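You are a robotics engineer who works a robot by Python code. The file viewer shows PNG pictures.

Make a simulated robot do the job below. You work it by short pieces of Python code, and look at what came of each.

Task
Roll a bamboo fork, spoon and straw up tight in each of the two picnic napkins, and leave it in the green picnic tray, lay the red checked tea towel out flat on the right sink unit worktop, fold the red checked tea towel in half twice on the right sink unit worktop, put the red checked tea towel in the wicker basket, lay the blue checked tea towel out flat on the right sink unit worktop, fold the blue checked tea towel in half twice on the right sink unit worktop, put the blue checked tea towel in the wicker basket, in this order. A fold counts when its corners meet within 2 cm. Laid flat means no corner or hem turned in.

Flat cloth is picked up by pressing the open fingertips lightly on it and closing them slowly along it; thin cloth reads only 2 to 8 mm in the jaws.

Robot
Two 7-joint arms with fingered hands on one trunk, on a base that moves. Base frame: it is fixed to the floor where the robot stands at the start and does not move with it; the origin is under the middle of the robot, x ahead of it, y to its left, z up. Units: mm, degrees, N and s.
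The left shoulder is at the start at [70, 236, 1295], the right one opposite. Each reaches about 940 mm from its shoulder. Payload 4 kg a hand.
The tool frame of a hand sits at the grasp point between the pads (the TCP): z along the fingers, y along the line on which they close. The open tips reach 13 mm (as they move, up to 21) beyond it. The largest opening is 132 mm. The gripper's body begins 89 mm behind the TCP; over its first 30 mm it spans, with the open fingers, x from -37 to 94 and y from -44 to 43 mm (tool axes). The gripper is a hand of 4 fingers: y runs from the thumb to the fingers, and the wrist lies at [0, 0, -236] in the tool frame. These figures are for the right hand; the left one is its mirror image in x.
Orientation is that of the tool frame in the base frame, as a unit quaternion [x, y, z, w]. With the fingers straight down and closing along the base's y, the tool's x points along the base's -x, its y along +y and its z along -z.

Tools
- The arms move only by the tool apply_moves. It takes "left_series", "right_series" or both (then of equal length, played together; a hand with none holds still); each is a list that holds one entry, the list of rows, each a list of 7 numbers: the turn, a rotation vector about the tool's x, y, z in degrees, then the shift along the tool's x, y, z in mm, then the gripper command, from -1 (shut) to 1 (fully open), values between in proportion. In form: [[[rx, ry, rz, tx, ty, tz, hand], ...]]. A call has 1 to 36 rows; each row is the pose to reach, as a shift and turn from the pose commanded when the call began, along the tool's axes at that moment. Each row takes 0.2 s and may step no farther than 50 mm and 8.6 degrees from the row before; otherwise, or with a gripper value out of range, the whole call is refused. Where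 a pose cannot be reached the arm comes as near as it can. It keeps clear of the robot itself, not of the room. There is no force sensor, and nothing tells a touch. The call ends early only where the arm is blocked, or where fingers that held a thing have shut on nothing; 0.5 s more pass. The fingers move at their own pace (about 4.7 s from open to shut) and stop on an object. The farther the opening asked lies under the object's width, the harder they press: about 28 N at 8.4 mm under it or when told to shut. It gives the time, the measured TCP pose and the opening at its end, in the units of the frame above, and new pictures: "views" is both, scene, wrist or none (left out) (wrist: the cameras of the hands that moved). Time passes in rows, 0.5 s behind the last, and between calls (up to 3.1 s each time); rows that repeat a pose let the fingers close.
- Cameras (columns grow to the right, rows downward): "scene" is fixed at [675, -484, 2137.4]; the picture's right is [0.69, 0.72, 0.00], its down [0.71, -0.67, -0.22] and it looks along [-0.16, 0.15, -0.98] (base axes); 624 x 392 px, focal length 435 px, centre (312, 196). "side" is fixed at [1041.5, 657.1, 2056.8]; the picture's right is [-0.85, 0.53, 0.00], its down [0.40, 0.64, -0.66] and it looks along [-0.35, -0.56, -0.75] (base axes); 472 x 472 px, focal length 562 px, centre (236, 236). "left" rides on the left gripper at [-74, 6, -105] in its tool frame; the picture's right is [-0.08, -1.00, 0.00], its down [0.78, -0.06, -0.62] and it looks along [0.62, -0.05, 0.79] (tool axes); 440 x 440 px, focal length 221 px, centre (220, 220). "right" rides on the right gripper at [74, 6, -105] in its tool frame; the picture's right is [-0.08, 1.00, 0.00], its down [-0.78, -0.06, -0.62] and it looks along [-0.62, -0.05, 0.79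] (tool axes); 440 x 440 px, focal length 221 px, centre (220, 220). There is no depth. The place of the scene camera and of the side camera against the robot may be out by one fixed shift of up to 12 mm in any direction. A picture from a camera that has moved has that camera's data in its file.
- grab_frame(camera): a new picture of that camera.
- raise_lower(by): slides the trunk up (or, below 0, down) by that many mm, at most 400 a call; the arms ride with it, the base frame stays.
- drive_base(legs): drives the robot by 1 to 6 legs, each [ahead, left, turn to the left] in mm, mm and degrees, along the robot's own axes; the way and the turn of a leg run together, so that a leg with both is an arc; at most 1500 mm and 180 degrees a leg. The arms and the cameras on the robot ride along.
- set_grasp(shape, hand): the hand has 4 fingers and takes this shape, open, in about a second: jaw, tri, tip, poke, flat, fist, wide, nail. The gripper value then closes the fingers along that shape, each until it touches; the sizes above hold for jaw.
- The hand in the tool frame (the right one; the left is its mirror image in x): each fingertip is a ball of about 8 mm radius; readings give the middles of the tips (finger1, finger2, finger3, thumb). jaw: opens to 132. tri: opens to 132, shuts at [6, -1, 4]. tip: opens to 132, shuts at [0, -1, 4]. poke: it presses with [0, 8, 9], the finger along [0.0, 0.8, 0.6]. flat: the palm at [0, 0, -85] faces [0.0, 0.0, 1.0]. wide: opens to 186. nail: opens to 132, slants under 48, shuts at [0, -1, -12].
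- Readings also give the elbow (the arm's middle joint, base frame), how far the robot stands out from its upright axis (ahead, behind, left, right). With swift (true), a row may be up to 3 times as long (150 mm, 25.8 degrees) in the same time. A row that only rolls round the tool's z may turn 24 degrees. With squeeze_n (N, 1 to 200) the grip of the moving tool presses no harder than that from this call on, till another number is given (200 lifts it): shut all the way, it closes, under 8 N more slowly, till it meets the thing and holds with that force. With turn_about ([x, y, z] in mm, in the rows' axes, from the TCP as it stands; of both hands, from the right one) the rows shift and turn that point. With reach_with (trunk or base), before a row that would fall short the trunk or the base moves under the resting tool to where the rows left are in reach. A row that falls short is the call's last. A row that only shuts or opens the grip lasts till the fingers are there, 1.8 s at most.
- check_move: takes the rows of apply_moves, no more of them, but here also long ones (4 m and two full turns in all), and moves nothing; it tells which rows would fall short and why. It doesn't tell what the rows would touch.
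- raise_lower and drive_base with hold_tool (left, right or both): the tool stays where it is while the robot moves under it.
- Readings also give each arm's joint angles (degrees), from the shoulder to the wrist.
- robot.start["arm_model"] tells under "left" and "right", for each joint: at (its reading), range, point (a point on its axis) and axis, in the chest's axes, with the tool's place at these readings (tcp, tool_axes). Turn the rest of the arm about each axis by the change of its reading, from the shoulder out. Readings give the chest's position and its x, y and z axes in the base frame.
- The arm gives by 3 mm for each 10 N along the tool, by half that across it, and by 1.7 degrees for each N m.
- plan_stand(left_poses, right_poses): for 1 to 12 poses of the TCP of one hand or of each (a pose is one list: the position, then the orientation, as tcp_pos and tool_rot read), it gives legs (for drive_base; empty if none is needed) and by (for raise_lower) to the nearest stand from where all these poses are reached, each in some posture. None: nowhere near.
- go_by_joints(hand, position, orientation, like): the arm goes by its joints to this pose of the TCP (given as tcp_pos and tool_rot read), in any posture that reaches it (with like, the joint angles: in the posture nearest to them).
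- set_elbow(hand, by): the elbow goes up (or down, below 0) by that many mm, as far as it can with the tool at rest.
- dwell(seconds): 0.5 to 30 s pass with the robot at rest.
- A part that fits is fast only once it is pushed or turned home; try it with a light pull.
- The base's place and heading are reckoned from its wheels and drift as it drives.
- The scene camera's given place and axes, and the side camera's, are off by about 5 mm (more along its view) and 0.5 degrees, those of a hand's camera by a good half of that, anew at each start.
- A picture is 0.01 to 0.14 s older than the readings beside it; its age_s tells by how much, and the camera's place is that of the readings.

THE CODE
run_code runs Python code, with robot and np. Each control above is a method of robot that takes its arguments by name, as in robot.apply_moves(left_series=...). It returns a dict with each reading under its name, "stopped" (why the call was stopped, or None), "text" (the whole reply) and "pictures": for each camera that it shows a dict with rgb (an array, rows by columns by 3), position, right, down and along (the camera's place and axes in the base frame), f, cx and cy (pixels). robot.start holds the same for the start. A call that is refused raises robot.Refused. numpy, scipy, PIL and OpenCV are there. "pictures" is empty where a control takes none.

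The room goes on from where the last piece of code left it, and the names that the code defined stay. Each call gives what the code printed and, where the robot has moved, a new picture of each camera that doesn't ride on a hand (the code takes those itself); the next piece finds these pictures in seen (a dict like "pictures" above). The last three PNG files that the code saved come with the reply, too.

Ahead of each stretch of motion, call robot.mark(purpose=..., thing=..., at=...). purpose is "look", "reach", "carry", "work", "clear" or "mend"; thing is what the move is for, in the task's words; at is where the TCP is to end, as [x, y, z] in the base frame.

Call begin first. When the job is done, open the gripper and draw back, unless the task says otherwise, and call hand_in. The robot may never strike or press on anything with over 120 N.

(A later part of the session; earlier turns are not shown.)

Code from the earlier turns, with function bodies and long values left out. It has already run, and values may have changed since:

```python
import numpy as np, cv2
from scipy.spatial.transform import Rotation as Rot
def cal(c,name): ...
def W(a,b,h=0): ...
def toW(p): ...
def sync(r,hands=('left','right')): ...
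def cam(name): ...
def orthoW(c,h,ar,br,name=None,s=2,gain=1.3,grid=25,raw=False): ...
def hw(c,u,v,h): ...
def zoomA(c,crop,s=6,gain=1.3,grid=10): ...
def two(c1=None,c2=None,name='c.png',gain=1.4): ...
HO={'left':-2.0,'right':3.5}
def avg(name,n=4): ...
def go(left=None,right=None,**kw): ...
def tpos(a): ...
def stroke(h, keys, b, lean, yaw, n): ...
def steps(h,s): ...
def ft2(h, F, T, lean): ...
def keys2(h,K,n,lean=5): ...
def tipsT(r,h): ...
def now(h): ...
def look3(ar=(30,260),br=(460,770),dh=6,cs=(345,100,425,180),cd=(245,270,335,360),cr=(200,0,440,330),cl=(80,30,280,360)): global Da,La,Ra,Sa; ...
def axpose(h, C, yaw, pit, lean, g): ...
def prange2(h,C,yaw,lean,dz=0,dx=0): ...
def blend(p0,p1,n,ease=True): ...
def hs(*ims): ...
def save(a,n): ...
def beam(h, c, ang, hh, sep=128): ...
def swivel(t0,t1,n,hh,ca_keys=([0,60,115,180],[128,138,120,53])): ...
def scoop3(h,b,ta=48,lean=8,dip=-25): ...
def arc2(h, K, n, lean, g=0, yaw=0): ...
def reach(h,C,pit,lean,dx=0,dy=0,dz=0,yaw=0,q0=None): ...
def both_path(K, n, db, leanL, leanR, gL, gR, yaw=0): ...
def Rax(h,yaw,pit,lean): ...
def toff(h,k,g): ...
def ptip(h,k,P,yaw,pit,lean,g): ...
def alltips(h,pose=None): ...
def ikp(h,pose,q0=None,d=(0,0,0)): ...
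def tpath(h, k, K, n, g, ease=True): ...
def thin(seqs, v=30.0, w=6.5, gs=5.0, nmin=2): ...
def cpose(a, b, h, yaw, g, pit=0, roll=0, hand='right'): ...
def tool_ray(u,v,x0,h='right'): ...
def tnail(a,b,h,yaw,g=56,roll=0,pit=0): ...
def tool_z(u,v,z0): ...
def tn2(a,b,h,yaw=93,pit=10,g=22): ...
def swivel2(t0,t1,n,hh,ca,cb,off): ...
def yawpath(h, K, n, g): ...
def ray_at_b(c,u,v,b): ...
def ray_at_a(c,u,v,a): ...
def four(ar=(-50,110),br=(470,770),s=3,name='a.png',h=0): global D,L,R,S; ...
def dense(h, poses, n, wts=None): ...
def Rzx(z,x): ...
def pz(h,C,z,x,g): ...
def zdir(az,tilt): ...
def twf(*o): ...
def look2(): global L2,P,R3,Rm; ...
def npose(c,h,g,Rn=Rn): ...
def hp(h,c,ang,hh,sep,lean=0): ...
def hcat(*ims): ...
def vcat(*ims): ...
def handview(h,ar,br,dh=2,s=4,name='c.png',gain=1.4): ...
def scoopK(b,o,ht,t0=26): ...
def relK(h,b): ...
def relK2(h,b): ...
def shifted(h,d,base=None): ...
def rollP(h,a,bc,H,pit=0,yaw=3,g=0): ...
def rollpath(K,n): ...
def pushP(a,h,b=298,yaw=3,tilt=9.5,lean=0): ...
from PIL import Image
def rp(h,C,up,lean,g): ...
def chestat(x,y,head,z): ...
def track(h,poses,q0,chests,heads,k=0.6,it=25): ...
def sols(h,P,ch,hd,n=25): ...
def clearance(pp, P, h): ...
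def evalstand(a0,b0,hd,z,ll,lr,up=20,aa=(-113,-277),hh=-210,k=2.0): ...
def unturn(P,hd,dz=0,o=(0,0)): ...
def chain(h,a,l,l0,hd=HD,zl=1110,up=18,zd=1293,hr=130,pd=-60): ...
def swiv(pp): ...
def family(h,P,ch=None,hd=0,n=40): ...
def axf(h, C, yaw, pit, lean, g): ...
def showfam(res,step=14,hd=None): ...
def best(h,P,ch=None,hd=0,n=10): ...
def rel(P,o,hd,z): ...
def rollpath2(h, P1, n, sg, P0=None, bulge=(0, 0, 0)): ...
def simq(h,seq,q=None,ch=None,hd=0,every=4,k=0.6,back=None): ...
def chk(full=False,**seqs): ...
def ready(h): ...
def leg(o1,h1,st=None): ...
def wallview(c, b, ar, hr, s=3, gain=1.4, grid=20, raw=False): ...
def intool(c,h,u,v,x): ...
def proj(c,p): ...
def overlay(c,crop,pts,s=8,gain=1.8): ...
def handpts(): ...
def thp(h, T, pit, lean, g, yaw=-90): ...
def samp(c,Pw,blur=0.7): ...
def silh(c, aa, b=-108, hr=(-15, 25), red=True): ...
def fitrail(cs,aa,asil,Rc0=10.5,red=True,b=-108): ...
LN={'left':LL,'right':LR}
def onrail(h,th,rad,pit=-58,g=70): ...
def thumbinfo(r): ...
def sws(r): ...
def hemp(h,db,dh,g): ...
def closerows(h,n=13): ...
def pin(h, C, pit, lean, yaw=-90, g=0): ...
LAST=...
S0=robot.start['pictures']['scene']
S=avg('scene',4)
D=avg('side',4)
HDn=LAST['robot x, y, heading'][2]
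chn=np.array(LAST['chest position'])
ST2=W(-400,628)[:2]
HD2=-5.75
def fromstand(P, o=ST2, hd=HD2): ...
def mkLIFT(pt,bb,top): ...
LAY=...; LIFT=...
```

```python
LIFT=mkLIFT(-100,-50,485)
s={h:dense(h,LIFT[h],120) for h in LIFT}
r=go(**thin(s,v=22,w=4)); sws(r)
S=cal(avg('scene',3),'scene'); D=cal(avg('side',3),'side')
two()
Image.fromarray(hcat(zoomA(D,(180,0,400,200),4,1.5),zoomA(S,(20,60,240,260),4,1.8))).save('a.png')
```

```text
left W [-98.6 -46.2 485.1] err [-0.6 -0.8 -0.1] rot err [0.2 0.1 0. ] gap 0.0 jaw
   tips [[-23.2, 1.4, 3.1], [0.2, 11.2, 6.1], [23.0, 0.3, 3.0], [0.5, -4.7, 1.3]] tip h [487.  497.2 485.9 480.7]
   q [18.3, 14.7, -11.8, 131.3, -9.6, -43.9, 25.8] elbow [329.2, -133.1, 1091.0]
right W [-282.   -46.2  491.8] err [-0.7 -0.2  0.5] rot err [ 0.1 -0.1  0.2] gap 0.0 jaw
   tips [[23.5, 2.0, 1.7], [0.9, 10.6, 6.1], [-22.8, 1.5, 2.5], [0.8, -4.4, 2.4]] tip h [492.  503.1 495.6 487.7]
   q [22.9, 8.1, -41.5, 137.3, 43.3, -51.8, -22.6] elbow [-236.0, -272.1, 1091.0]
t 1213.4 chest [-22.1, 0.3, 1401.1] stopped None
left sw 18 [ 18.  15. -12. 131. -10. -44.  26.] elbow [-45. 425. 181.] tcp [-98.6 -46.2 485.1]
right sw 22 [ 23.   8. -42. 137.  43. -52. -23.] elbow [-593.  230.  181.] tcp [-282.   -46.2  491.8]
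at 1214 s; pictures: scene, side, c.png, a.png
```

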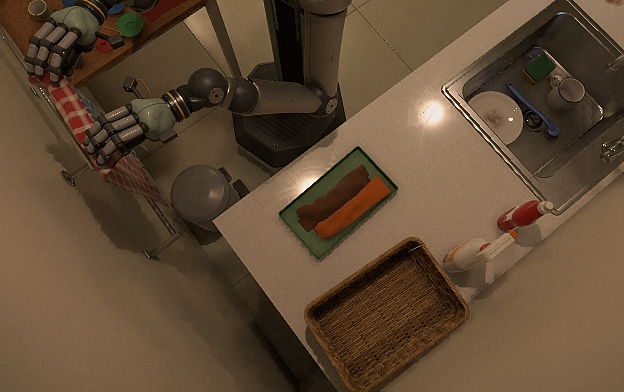

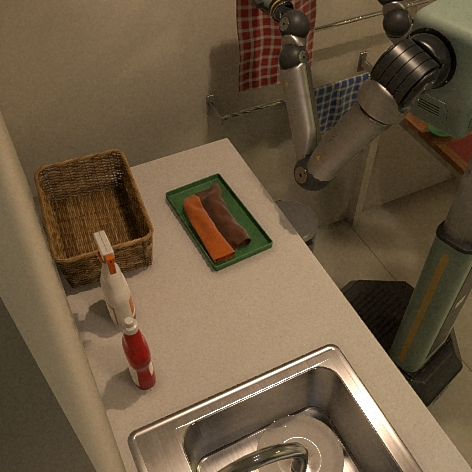

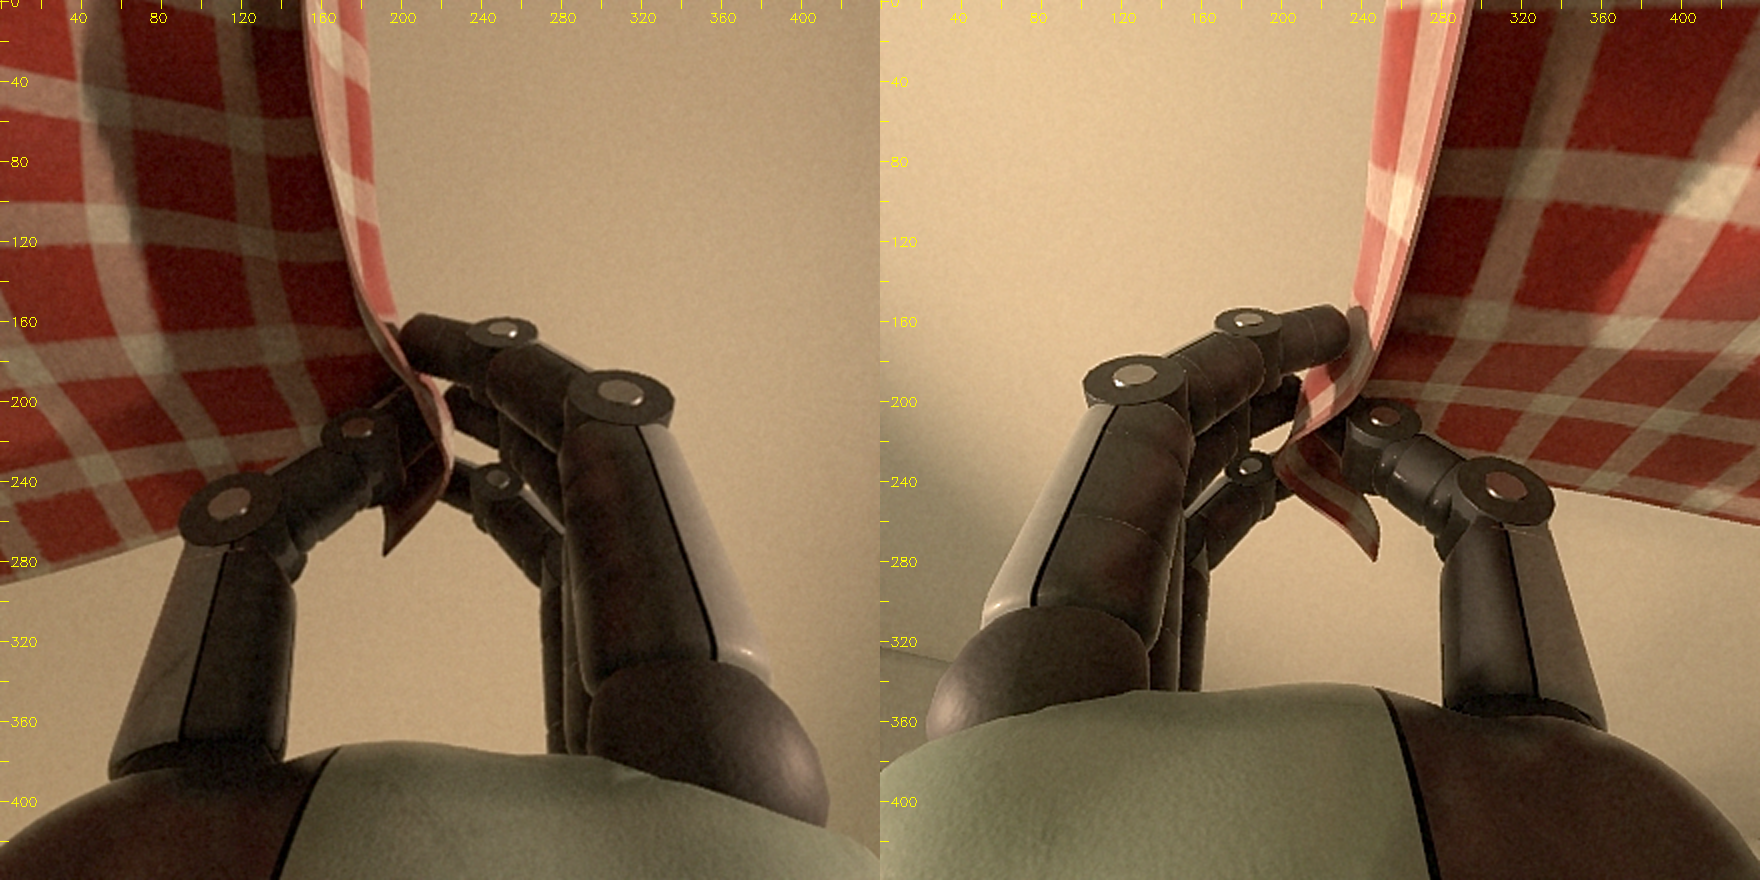

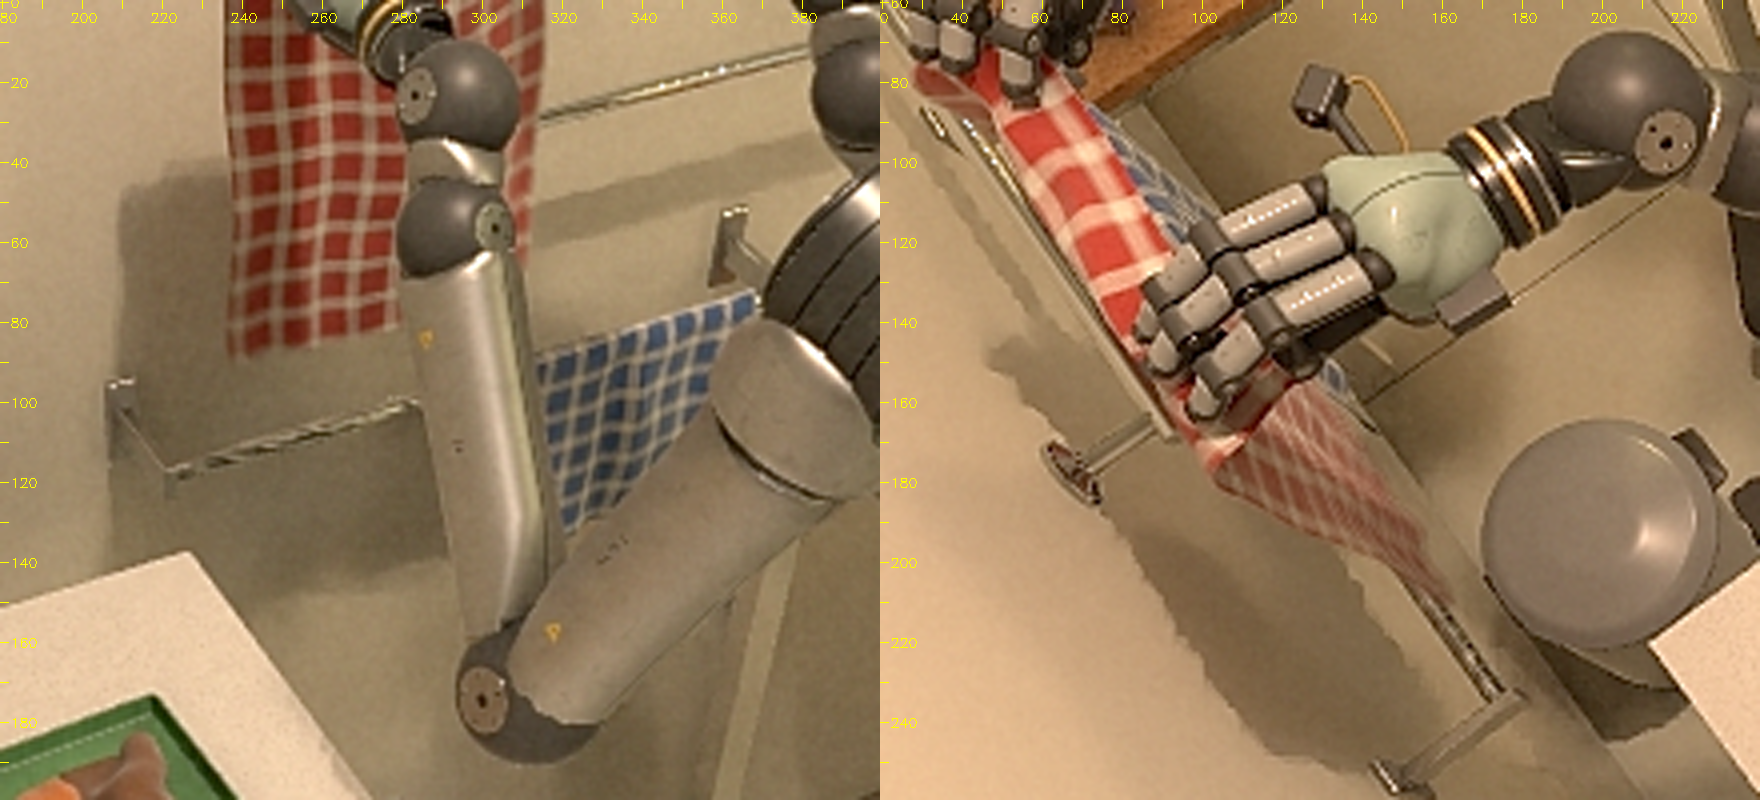

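```python
p,e=twf((S,162,211),(D,237,89)); print(p,e)
if p[2]>62:
    lg=leg(ST2,HD2); print(lg)
    r=robot.drive_base(legs=[lg]); LAST=r; sync(r); sws(r); print(r['robot x, y, heading'],r['stopped'],toW([*r['robot x, y, heading'][:2],0]))
    S=cal(avg('scene',4),'scene'); D=cal(avg('side',4),'side')
    Image.fromarray(hcat(overlay(S,(330,0,560,230),handpts(),4),overlay(D,(120,130,350,360),handpts(),4,1.5))).save('a.png')
    two()
```

```text
[-71.6 -79.  111. ] [1.4, 1.4]
[-63.1, 92.0, 72.3]
left sw 18 [ 18.  15. -12. 131. -10. -44.  26.] elbow [-195.  943.  181.] tcp [235.4 743.4 485.2]
right sw 22 [ 23.   8. -41. 137.  43. -52. -23.] elbow [-182.  361.  181.] tcp [177.5 569.2 492. ]
[-9.7, 106.6, -6.7] None [-405.77113604  629.11194167 -910.        ]
at 1221 s; pictures: scene, side, a.png, c.png
```

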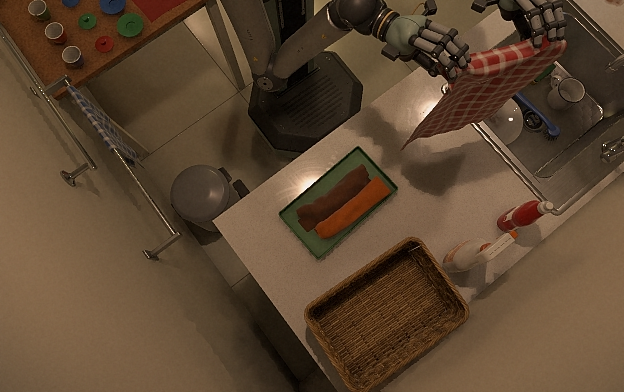

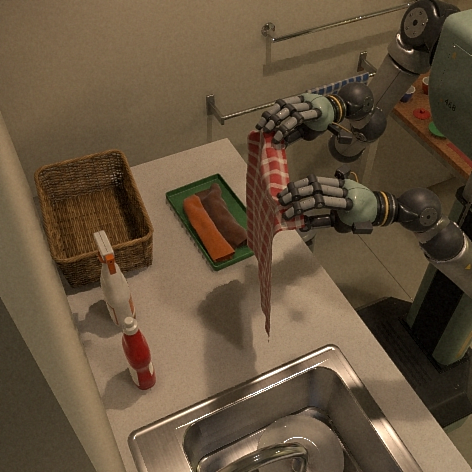

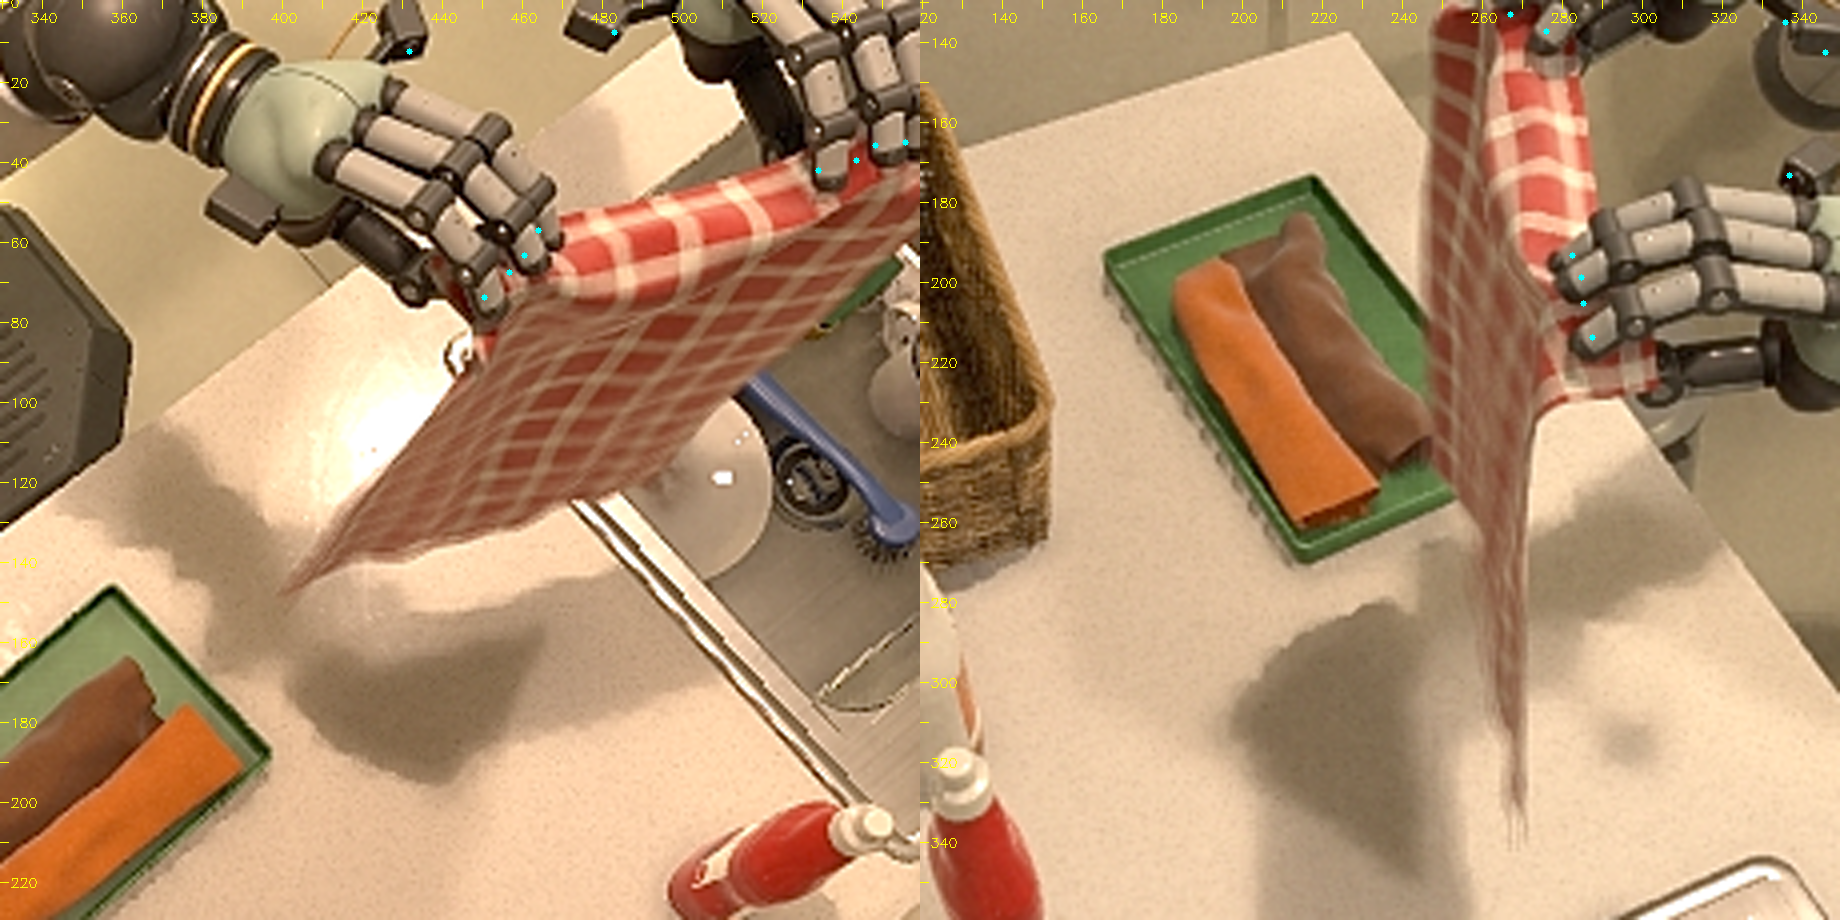

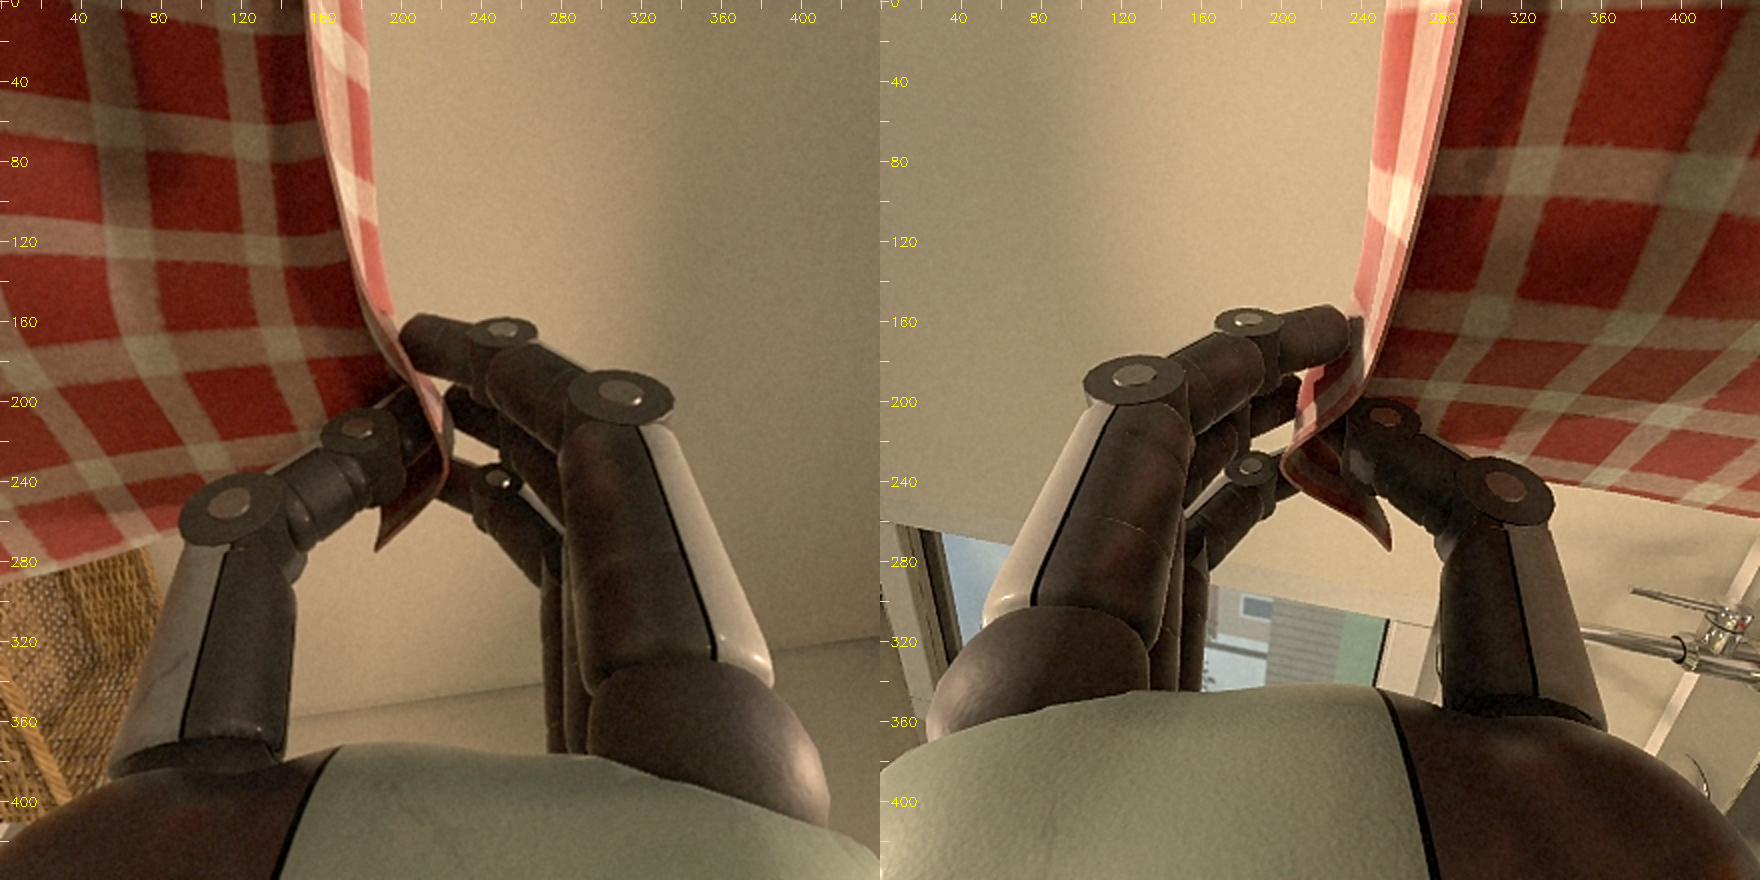

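```python
BL,BR=720.5,537.5
def lay(h,a,hh,pt,g=0,lean=15,db=0): return axf(h,(a,(BL if h=='left' else BR)+db,hh),0,pt,lean,g)
s={h:dense(h,[lay(h,330,455,-94),lay(h,412,408,-86)],100) for h in('left','right')}
r=go(**thin(s,v=20,w=4),quiet=True); sws(r)
S=cal(cam('scene'),'scene'); D=cal(cam('side'),'side')
Image.fromarray(hcat(overlay(S,(400,60,624,290),handpts(),4),overlay(D,(60,160,290,390),handpts(),4,1.5))).save('a.png')
```

```text
left sw 14 [ 36.   7. -15.  97.  -9. -42.  21.] elbow [-105.  893.  227.] tcp [407.2 721.5 407.6]
right sw 23 [ 39.  11. -23.  95.  -7. -41.  28.] elbow [-99. 335. 244.] tcp [407.3 536.1 413.1]
at 1225 s; pictures: scene, side, a.png
```

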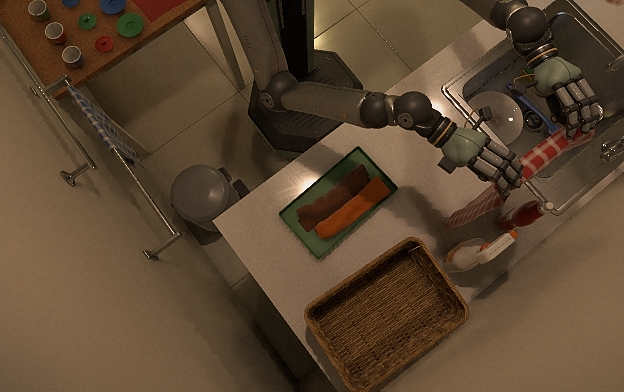

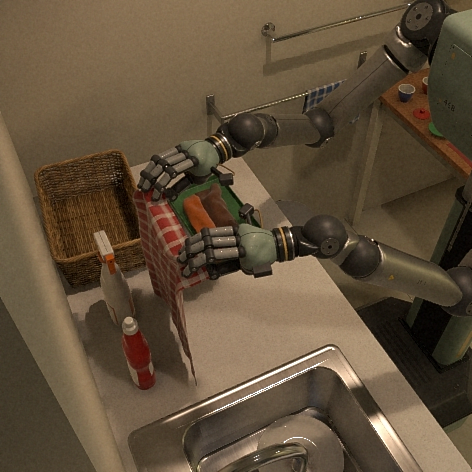

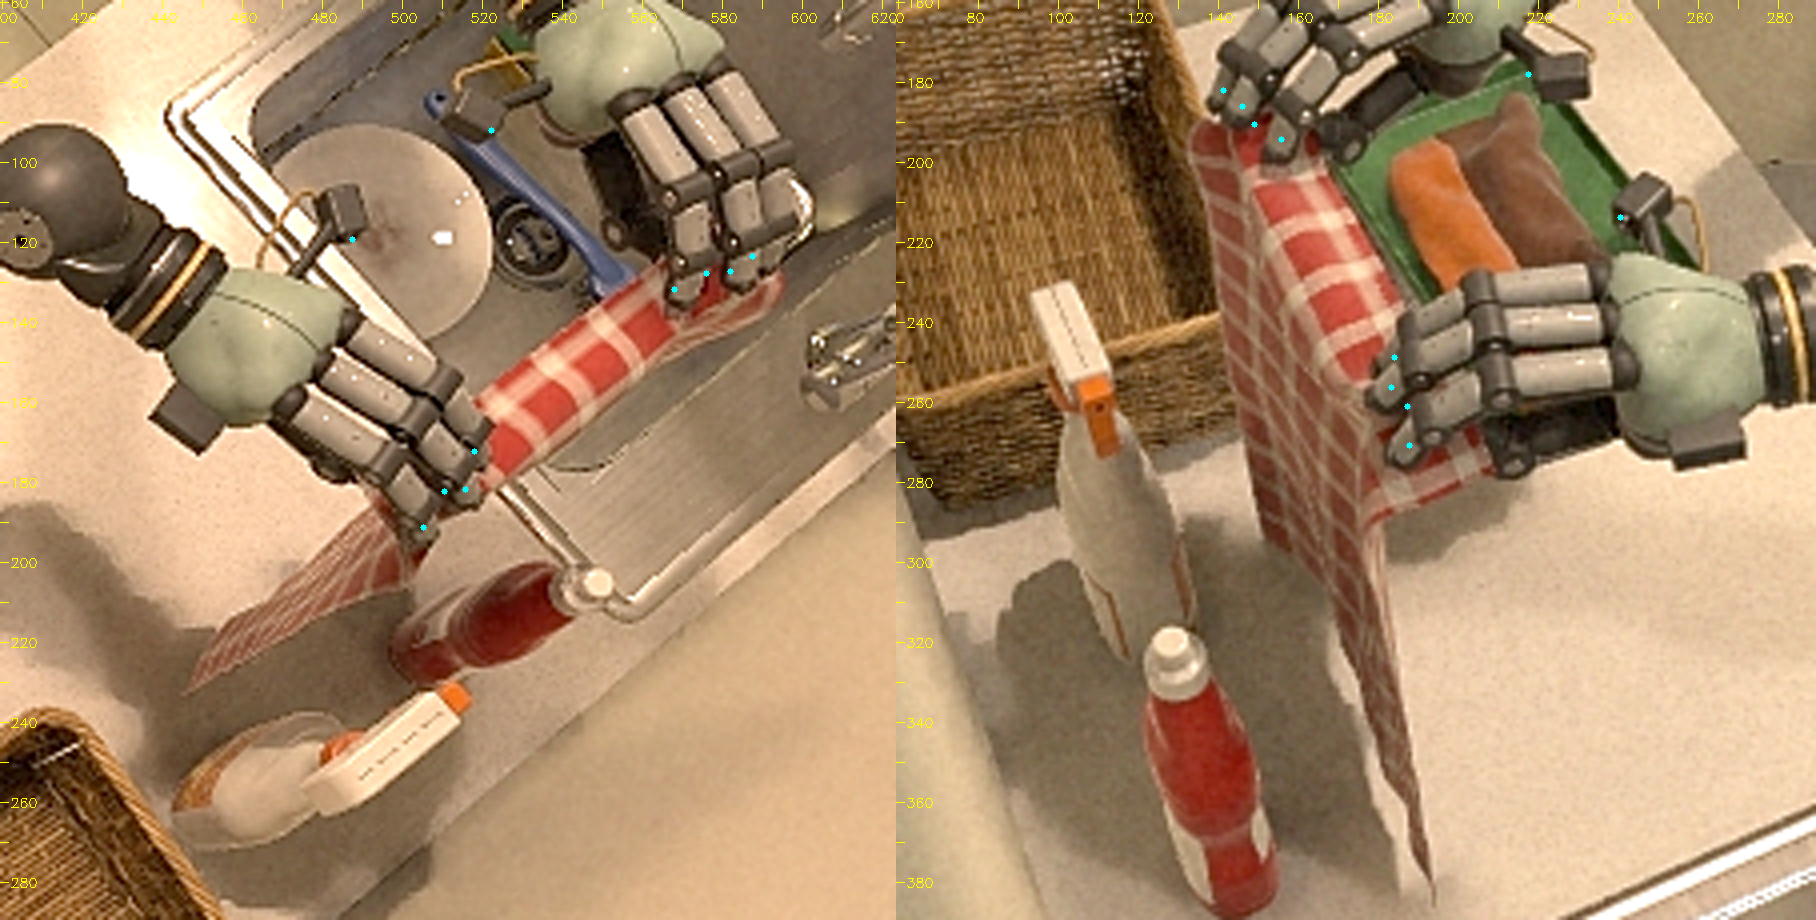

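```python
print(twf((S,446,233),(D,151,296)),hw(D,194,385,30))
s={h:dense(h,[lay(h,392,372,-84),lay(h,335,325,-81),lay(h,255,245,-76),lay(h,160,145,-67),lay(h,90,72,-59),lay(h,48,36,-53)],160) for h in('left','right')}
r=go(**thin(s,v=20,w=4)); sws(r)
S=cal(avg('scene',3),'scene'); D=cal(avg('side',3),'side')
Image.fromarray(hcat(orthoW(S,0,(-60,500),(440,820),s=2,gain=1.7,grid=20),orthoW(D,0,(-60,500),(440,820),s=2,gain=1.5,grid=20))).save('a.png')
two()
```

```text
(array([436.6, 494.3,  28. ]), [0.9, 0.9]) [433.2 754.2  30. ]
left W [ 44.3 721.   37.5] err [-0.8 -0.7  0.1] rot err [ 0.1 -0.2 -0.1] gap 0.0 jaw
   tips [[-23.2, 1.4, 3.1], [0.2, 11.2, 6.1], [23.0, 0.3, 3.0], [0.0, -3.8, 1.4]] tip h [40.5 42.8 32.3 33.7]
   q [-26.2, 17.3, -25.5, 125.5, 11.0, -40.7, 13.8] elbow [-23.9, 436.0, 1088.0]
right W [ 44.8 537.   42.6] err [-0.3  0.7 -0.3] rot err [ 0.   0.2 -0.1] gap 0.0 jaw
   tips [[23.5, 2.0, 1.7], [0.9, 10.6, 6.1], [-22.8, 1.5, 2.5], [0.8, -4.4, 2.4]] tip h [46.9 47.7 38.8 37.8]
   q [-19.0, 26.2, -35.8, 125.3, 18.2, -42.6, 19.3] elbow [-61.9, -261.9, 1091.0]
t 1232.8 chest [-7.7, 106.0, 1401.3] stopped None
left sw 8 [-26.  17. -26. 126.  11. -41.  14.] elbow [-453.  955.  178.] tcp [ 44.3 721.   37.5]
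right sw 22 [-19.  26. -36. 125.  18. -43.  19.] elbow [-421.  257.  181.] tcp [ 44.8 537.   42.6]
at 1233 s; pictures: scene, side, a.png, c.png
```

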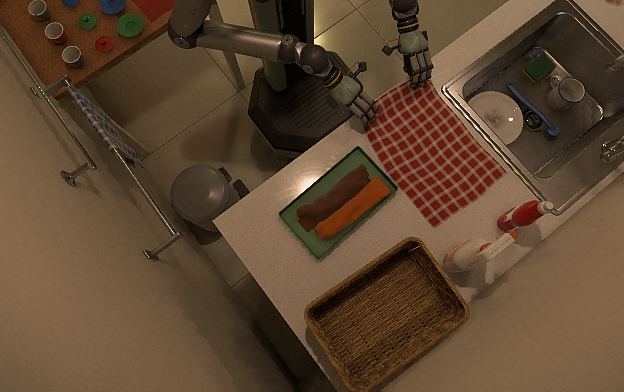

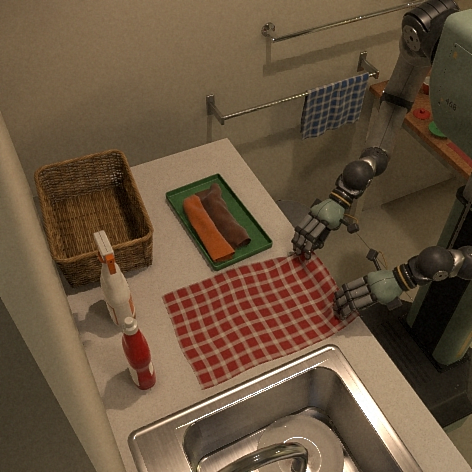

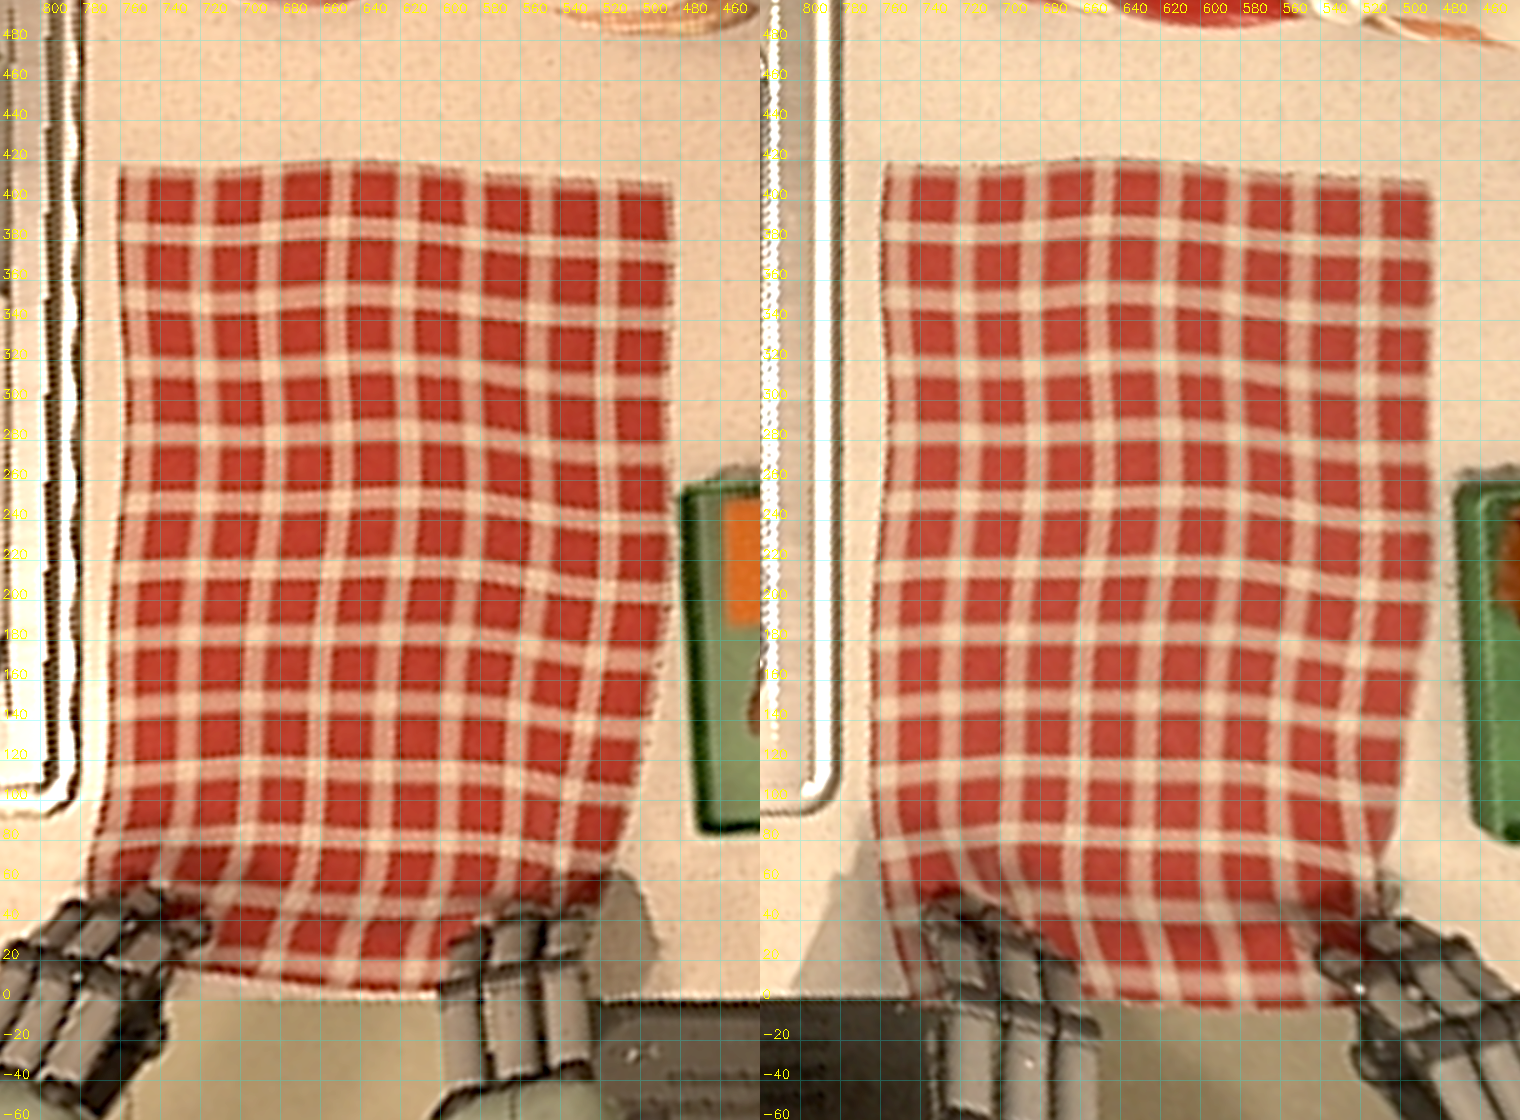

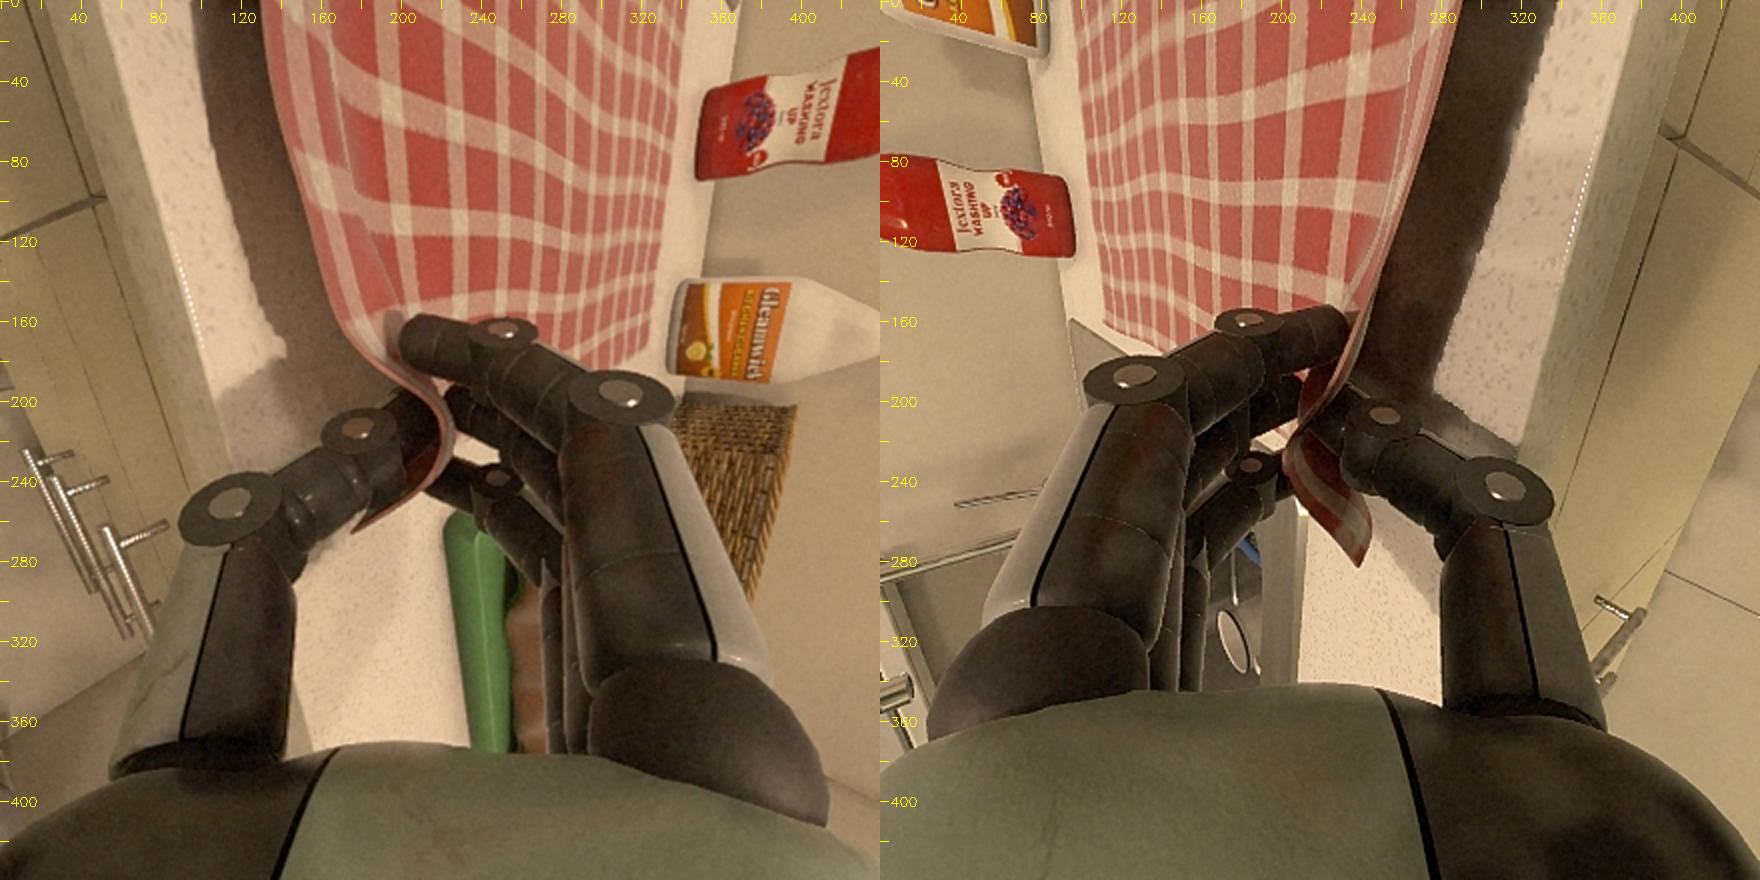

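```python
def tht(h,a,hh,pt,g,lean=15,b=None): return thp(h,(a,(BL if h=='left' else BR) if b is None else b,hh+HO[h]),pt,lean,g,yaw=0)
robot.mark(purpose='clear',thing='red checked tea towel',at=[float(x) for x in W(5,629,25).round()])
t={}
for h,a0,db in(('left',39,0),('right',37,-4)):
    b=(BL if h=='left' else BR)+db
    t[h]=[tht(h,a0+2,22,-52,0,b=b-db/2),tht(h,a0,14.5,-52,0,b=b),tht(h,a0,13.5,-52,6,b=b),tht(h,a0-1,13,-52,12,b=b),tht(h,a0-3,13,-52,17.5,b=b),tht(h,a0-9,13,-52,23,b=b),tht(h,a0-20,12.5,-52,28.5,b=b),tht(h,a0-33,12,-52,34,b=b),tht(h,a0-46,12,-52,39.5,b=b),tht(h,a0-57,11,-52,45,b=b)]
Lp=cal(avg('left',2),'left'); Rp=cal(avg('right',2),'right')
r=go(**t)
r=robot.dwell(seconds=2); LAST=r
S=cal(avg('scene',3),'scene'); D=cal(avg('side',3),'side')
Image.fromarray(hcat(orthoW(S,0,(-60,500),(440,820),s=2,gain=1.7,grid=20),orthoW(D,0,(-60,500),(440,820),s=2,gain=1.5,grid=20))).save('a.png')
Lq=cal(avg('left',2),'left'); Rq=cal(avg('right',2),'right'); two(Rq,Lq)
```

```text
left W [ -1.3 720.7  37.4] err [-0.3 -0.8  0.4] rot err [ 0. -0. -0.] gap 44.4 jaw
   tips [[-23.1, 29.5, 5.3], [-0.1, 31.5, 5.5], [23.2, 29.3, 5.0], [0.9, -31.7, 3.8]] tip h [61.2 59.  53.8 10. ]
   q [-33.5, 18.0, -27.3, 129.7, 15.7, -38.2, 9.1] elbow [-62.0, 444.0, 1107.0]
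right W [ -2.7 533.5  42.3] err [ 0.4  1.1 -0.2] rot err [-0.3  0.1 -0.1] gap 44.0 jaw
   tips [[23.3, 31.3, 4.9], [0.0, 30.7, 4.6], [-22.9, 30.1, 5.0], [0.5, -32.2, 4.4]] tip h [67.9 63.9 59.5 14.3]
   q [-26.4, 27.8, -37.3, 129.8, 23.8, -39.9, 14.2] elbow [-100.0, -267.0, 1107.0]
t 1235.8 chest [-8.4, 105.9, 1401.2] stopped None
at 1238 s; pictures: scene, side, a.png, c.png
```

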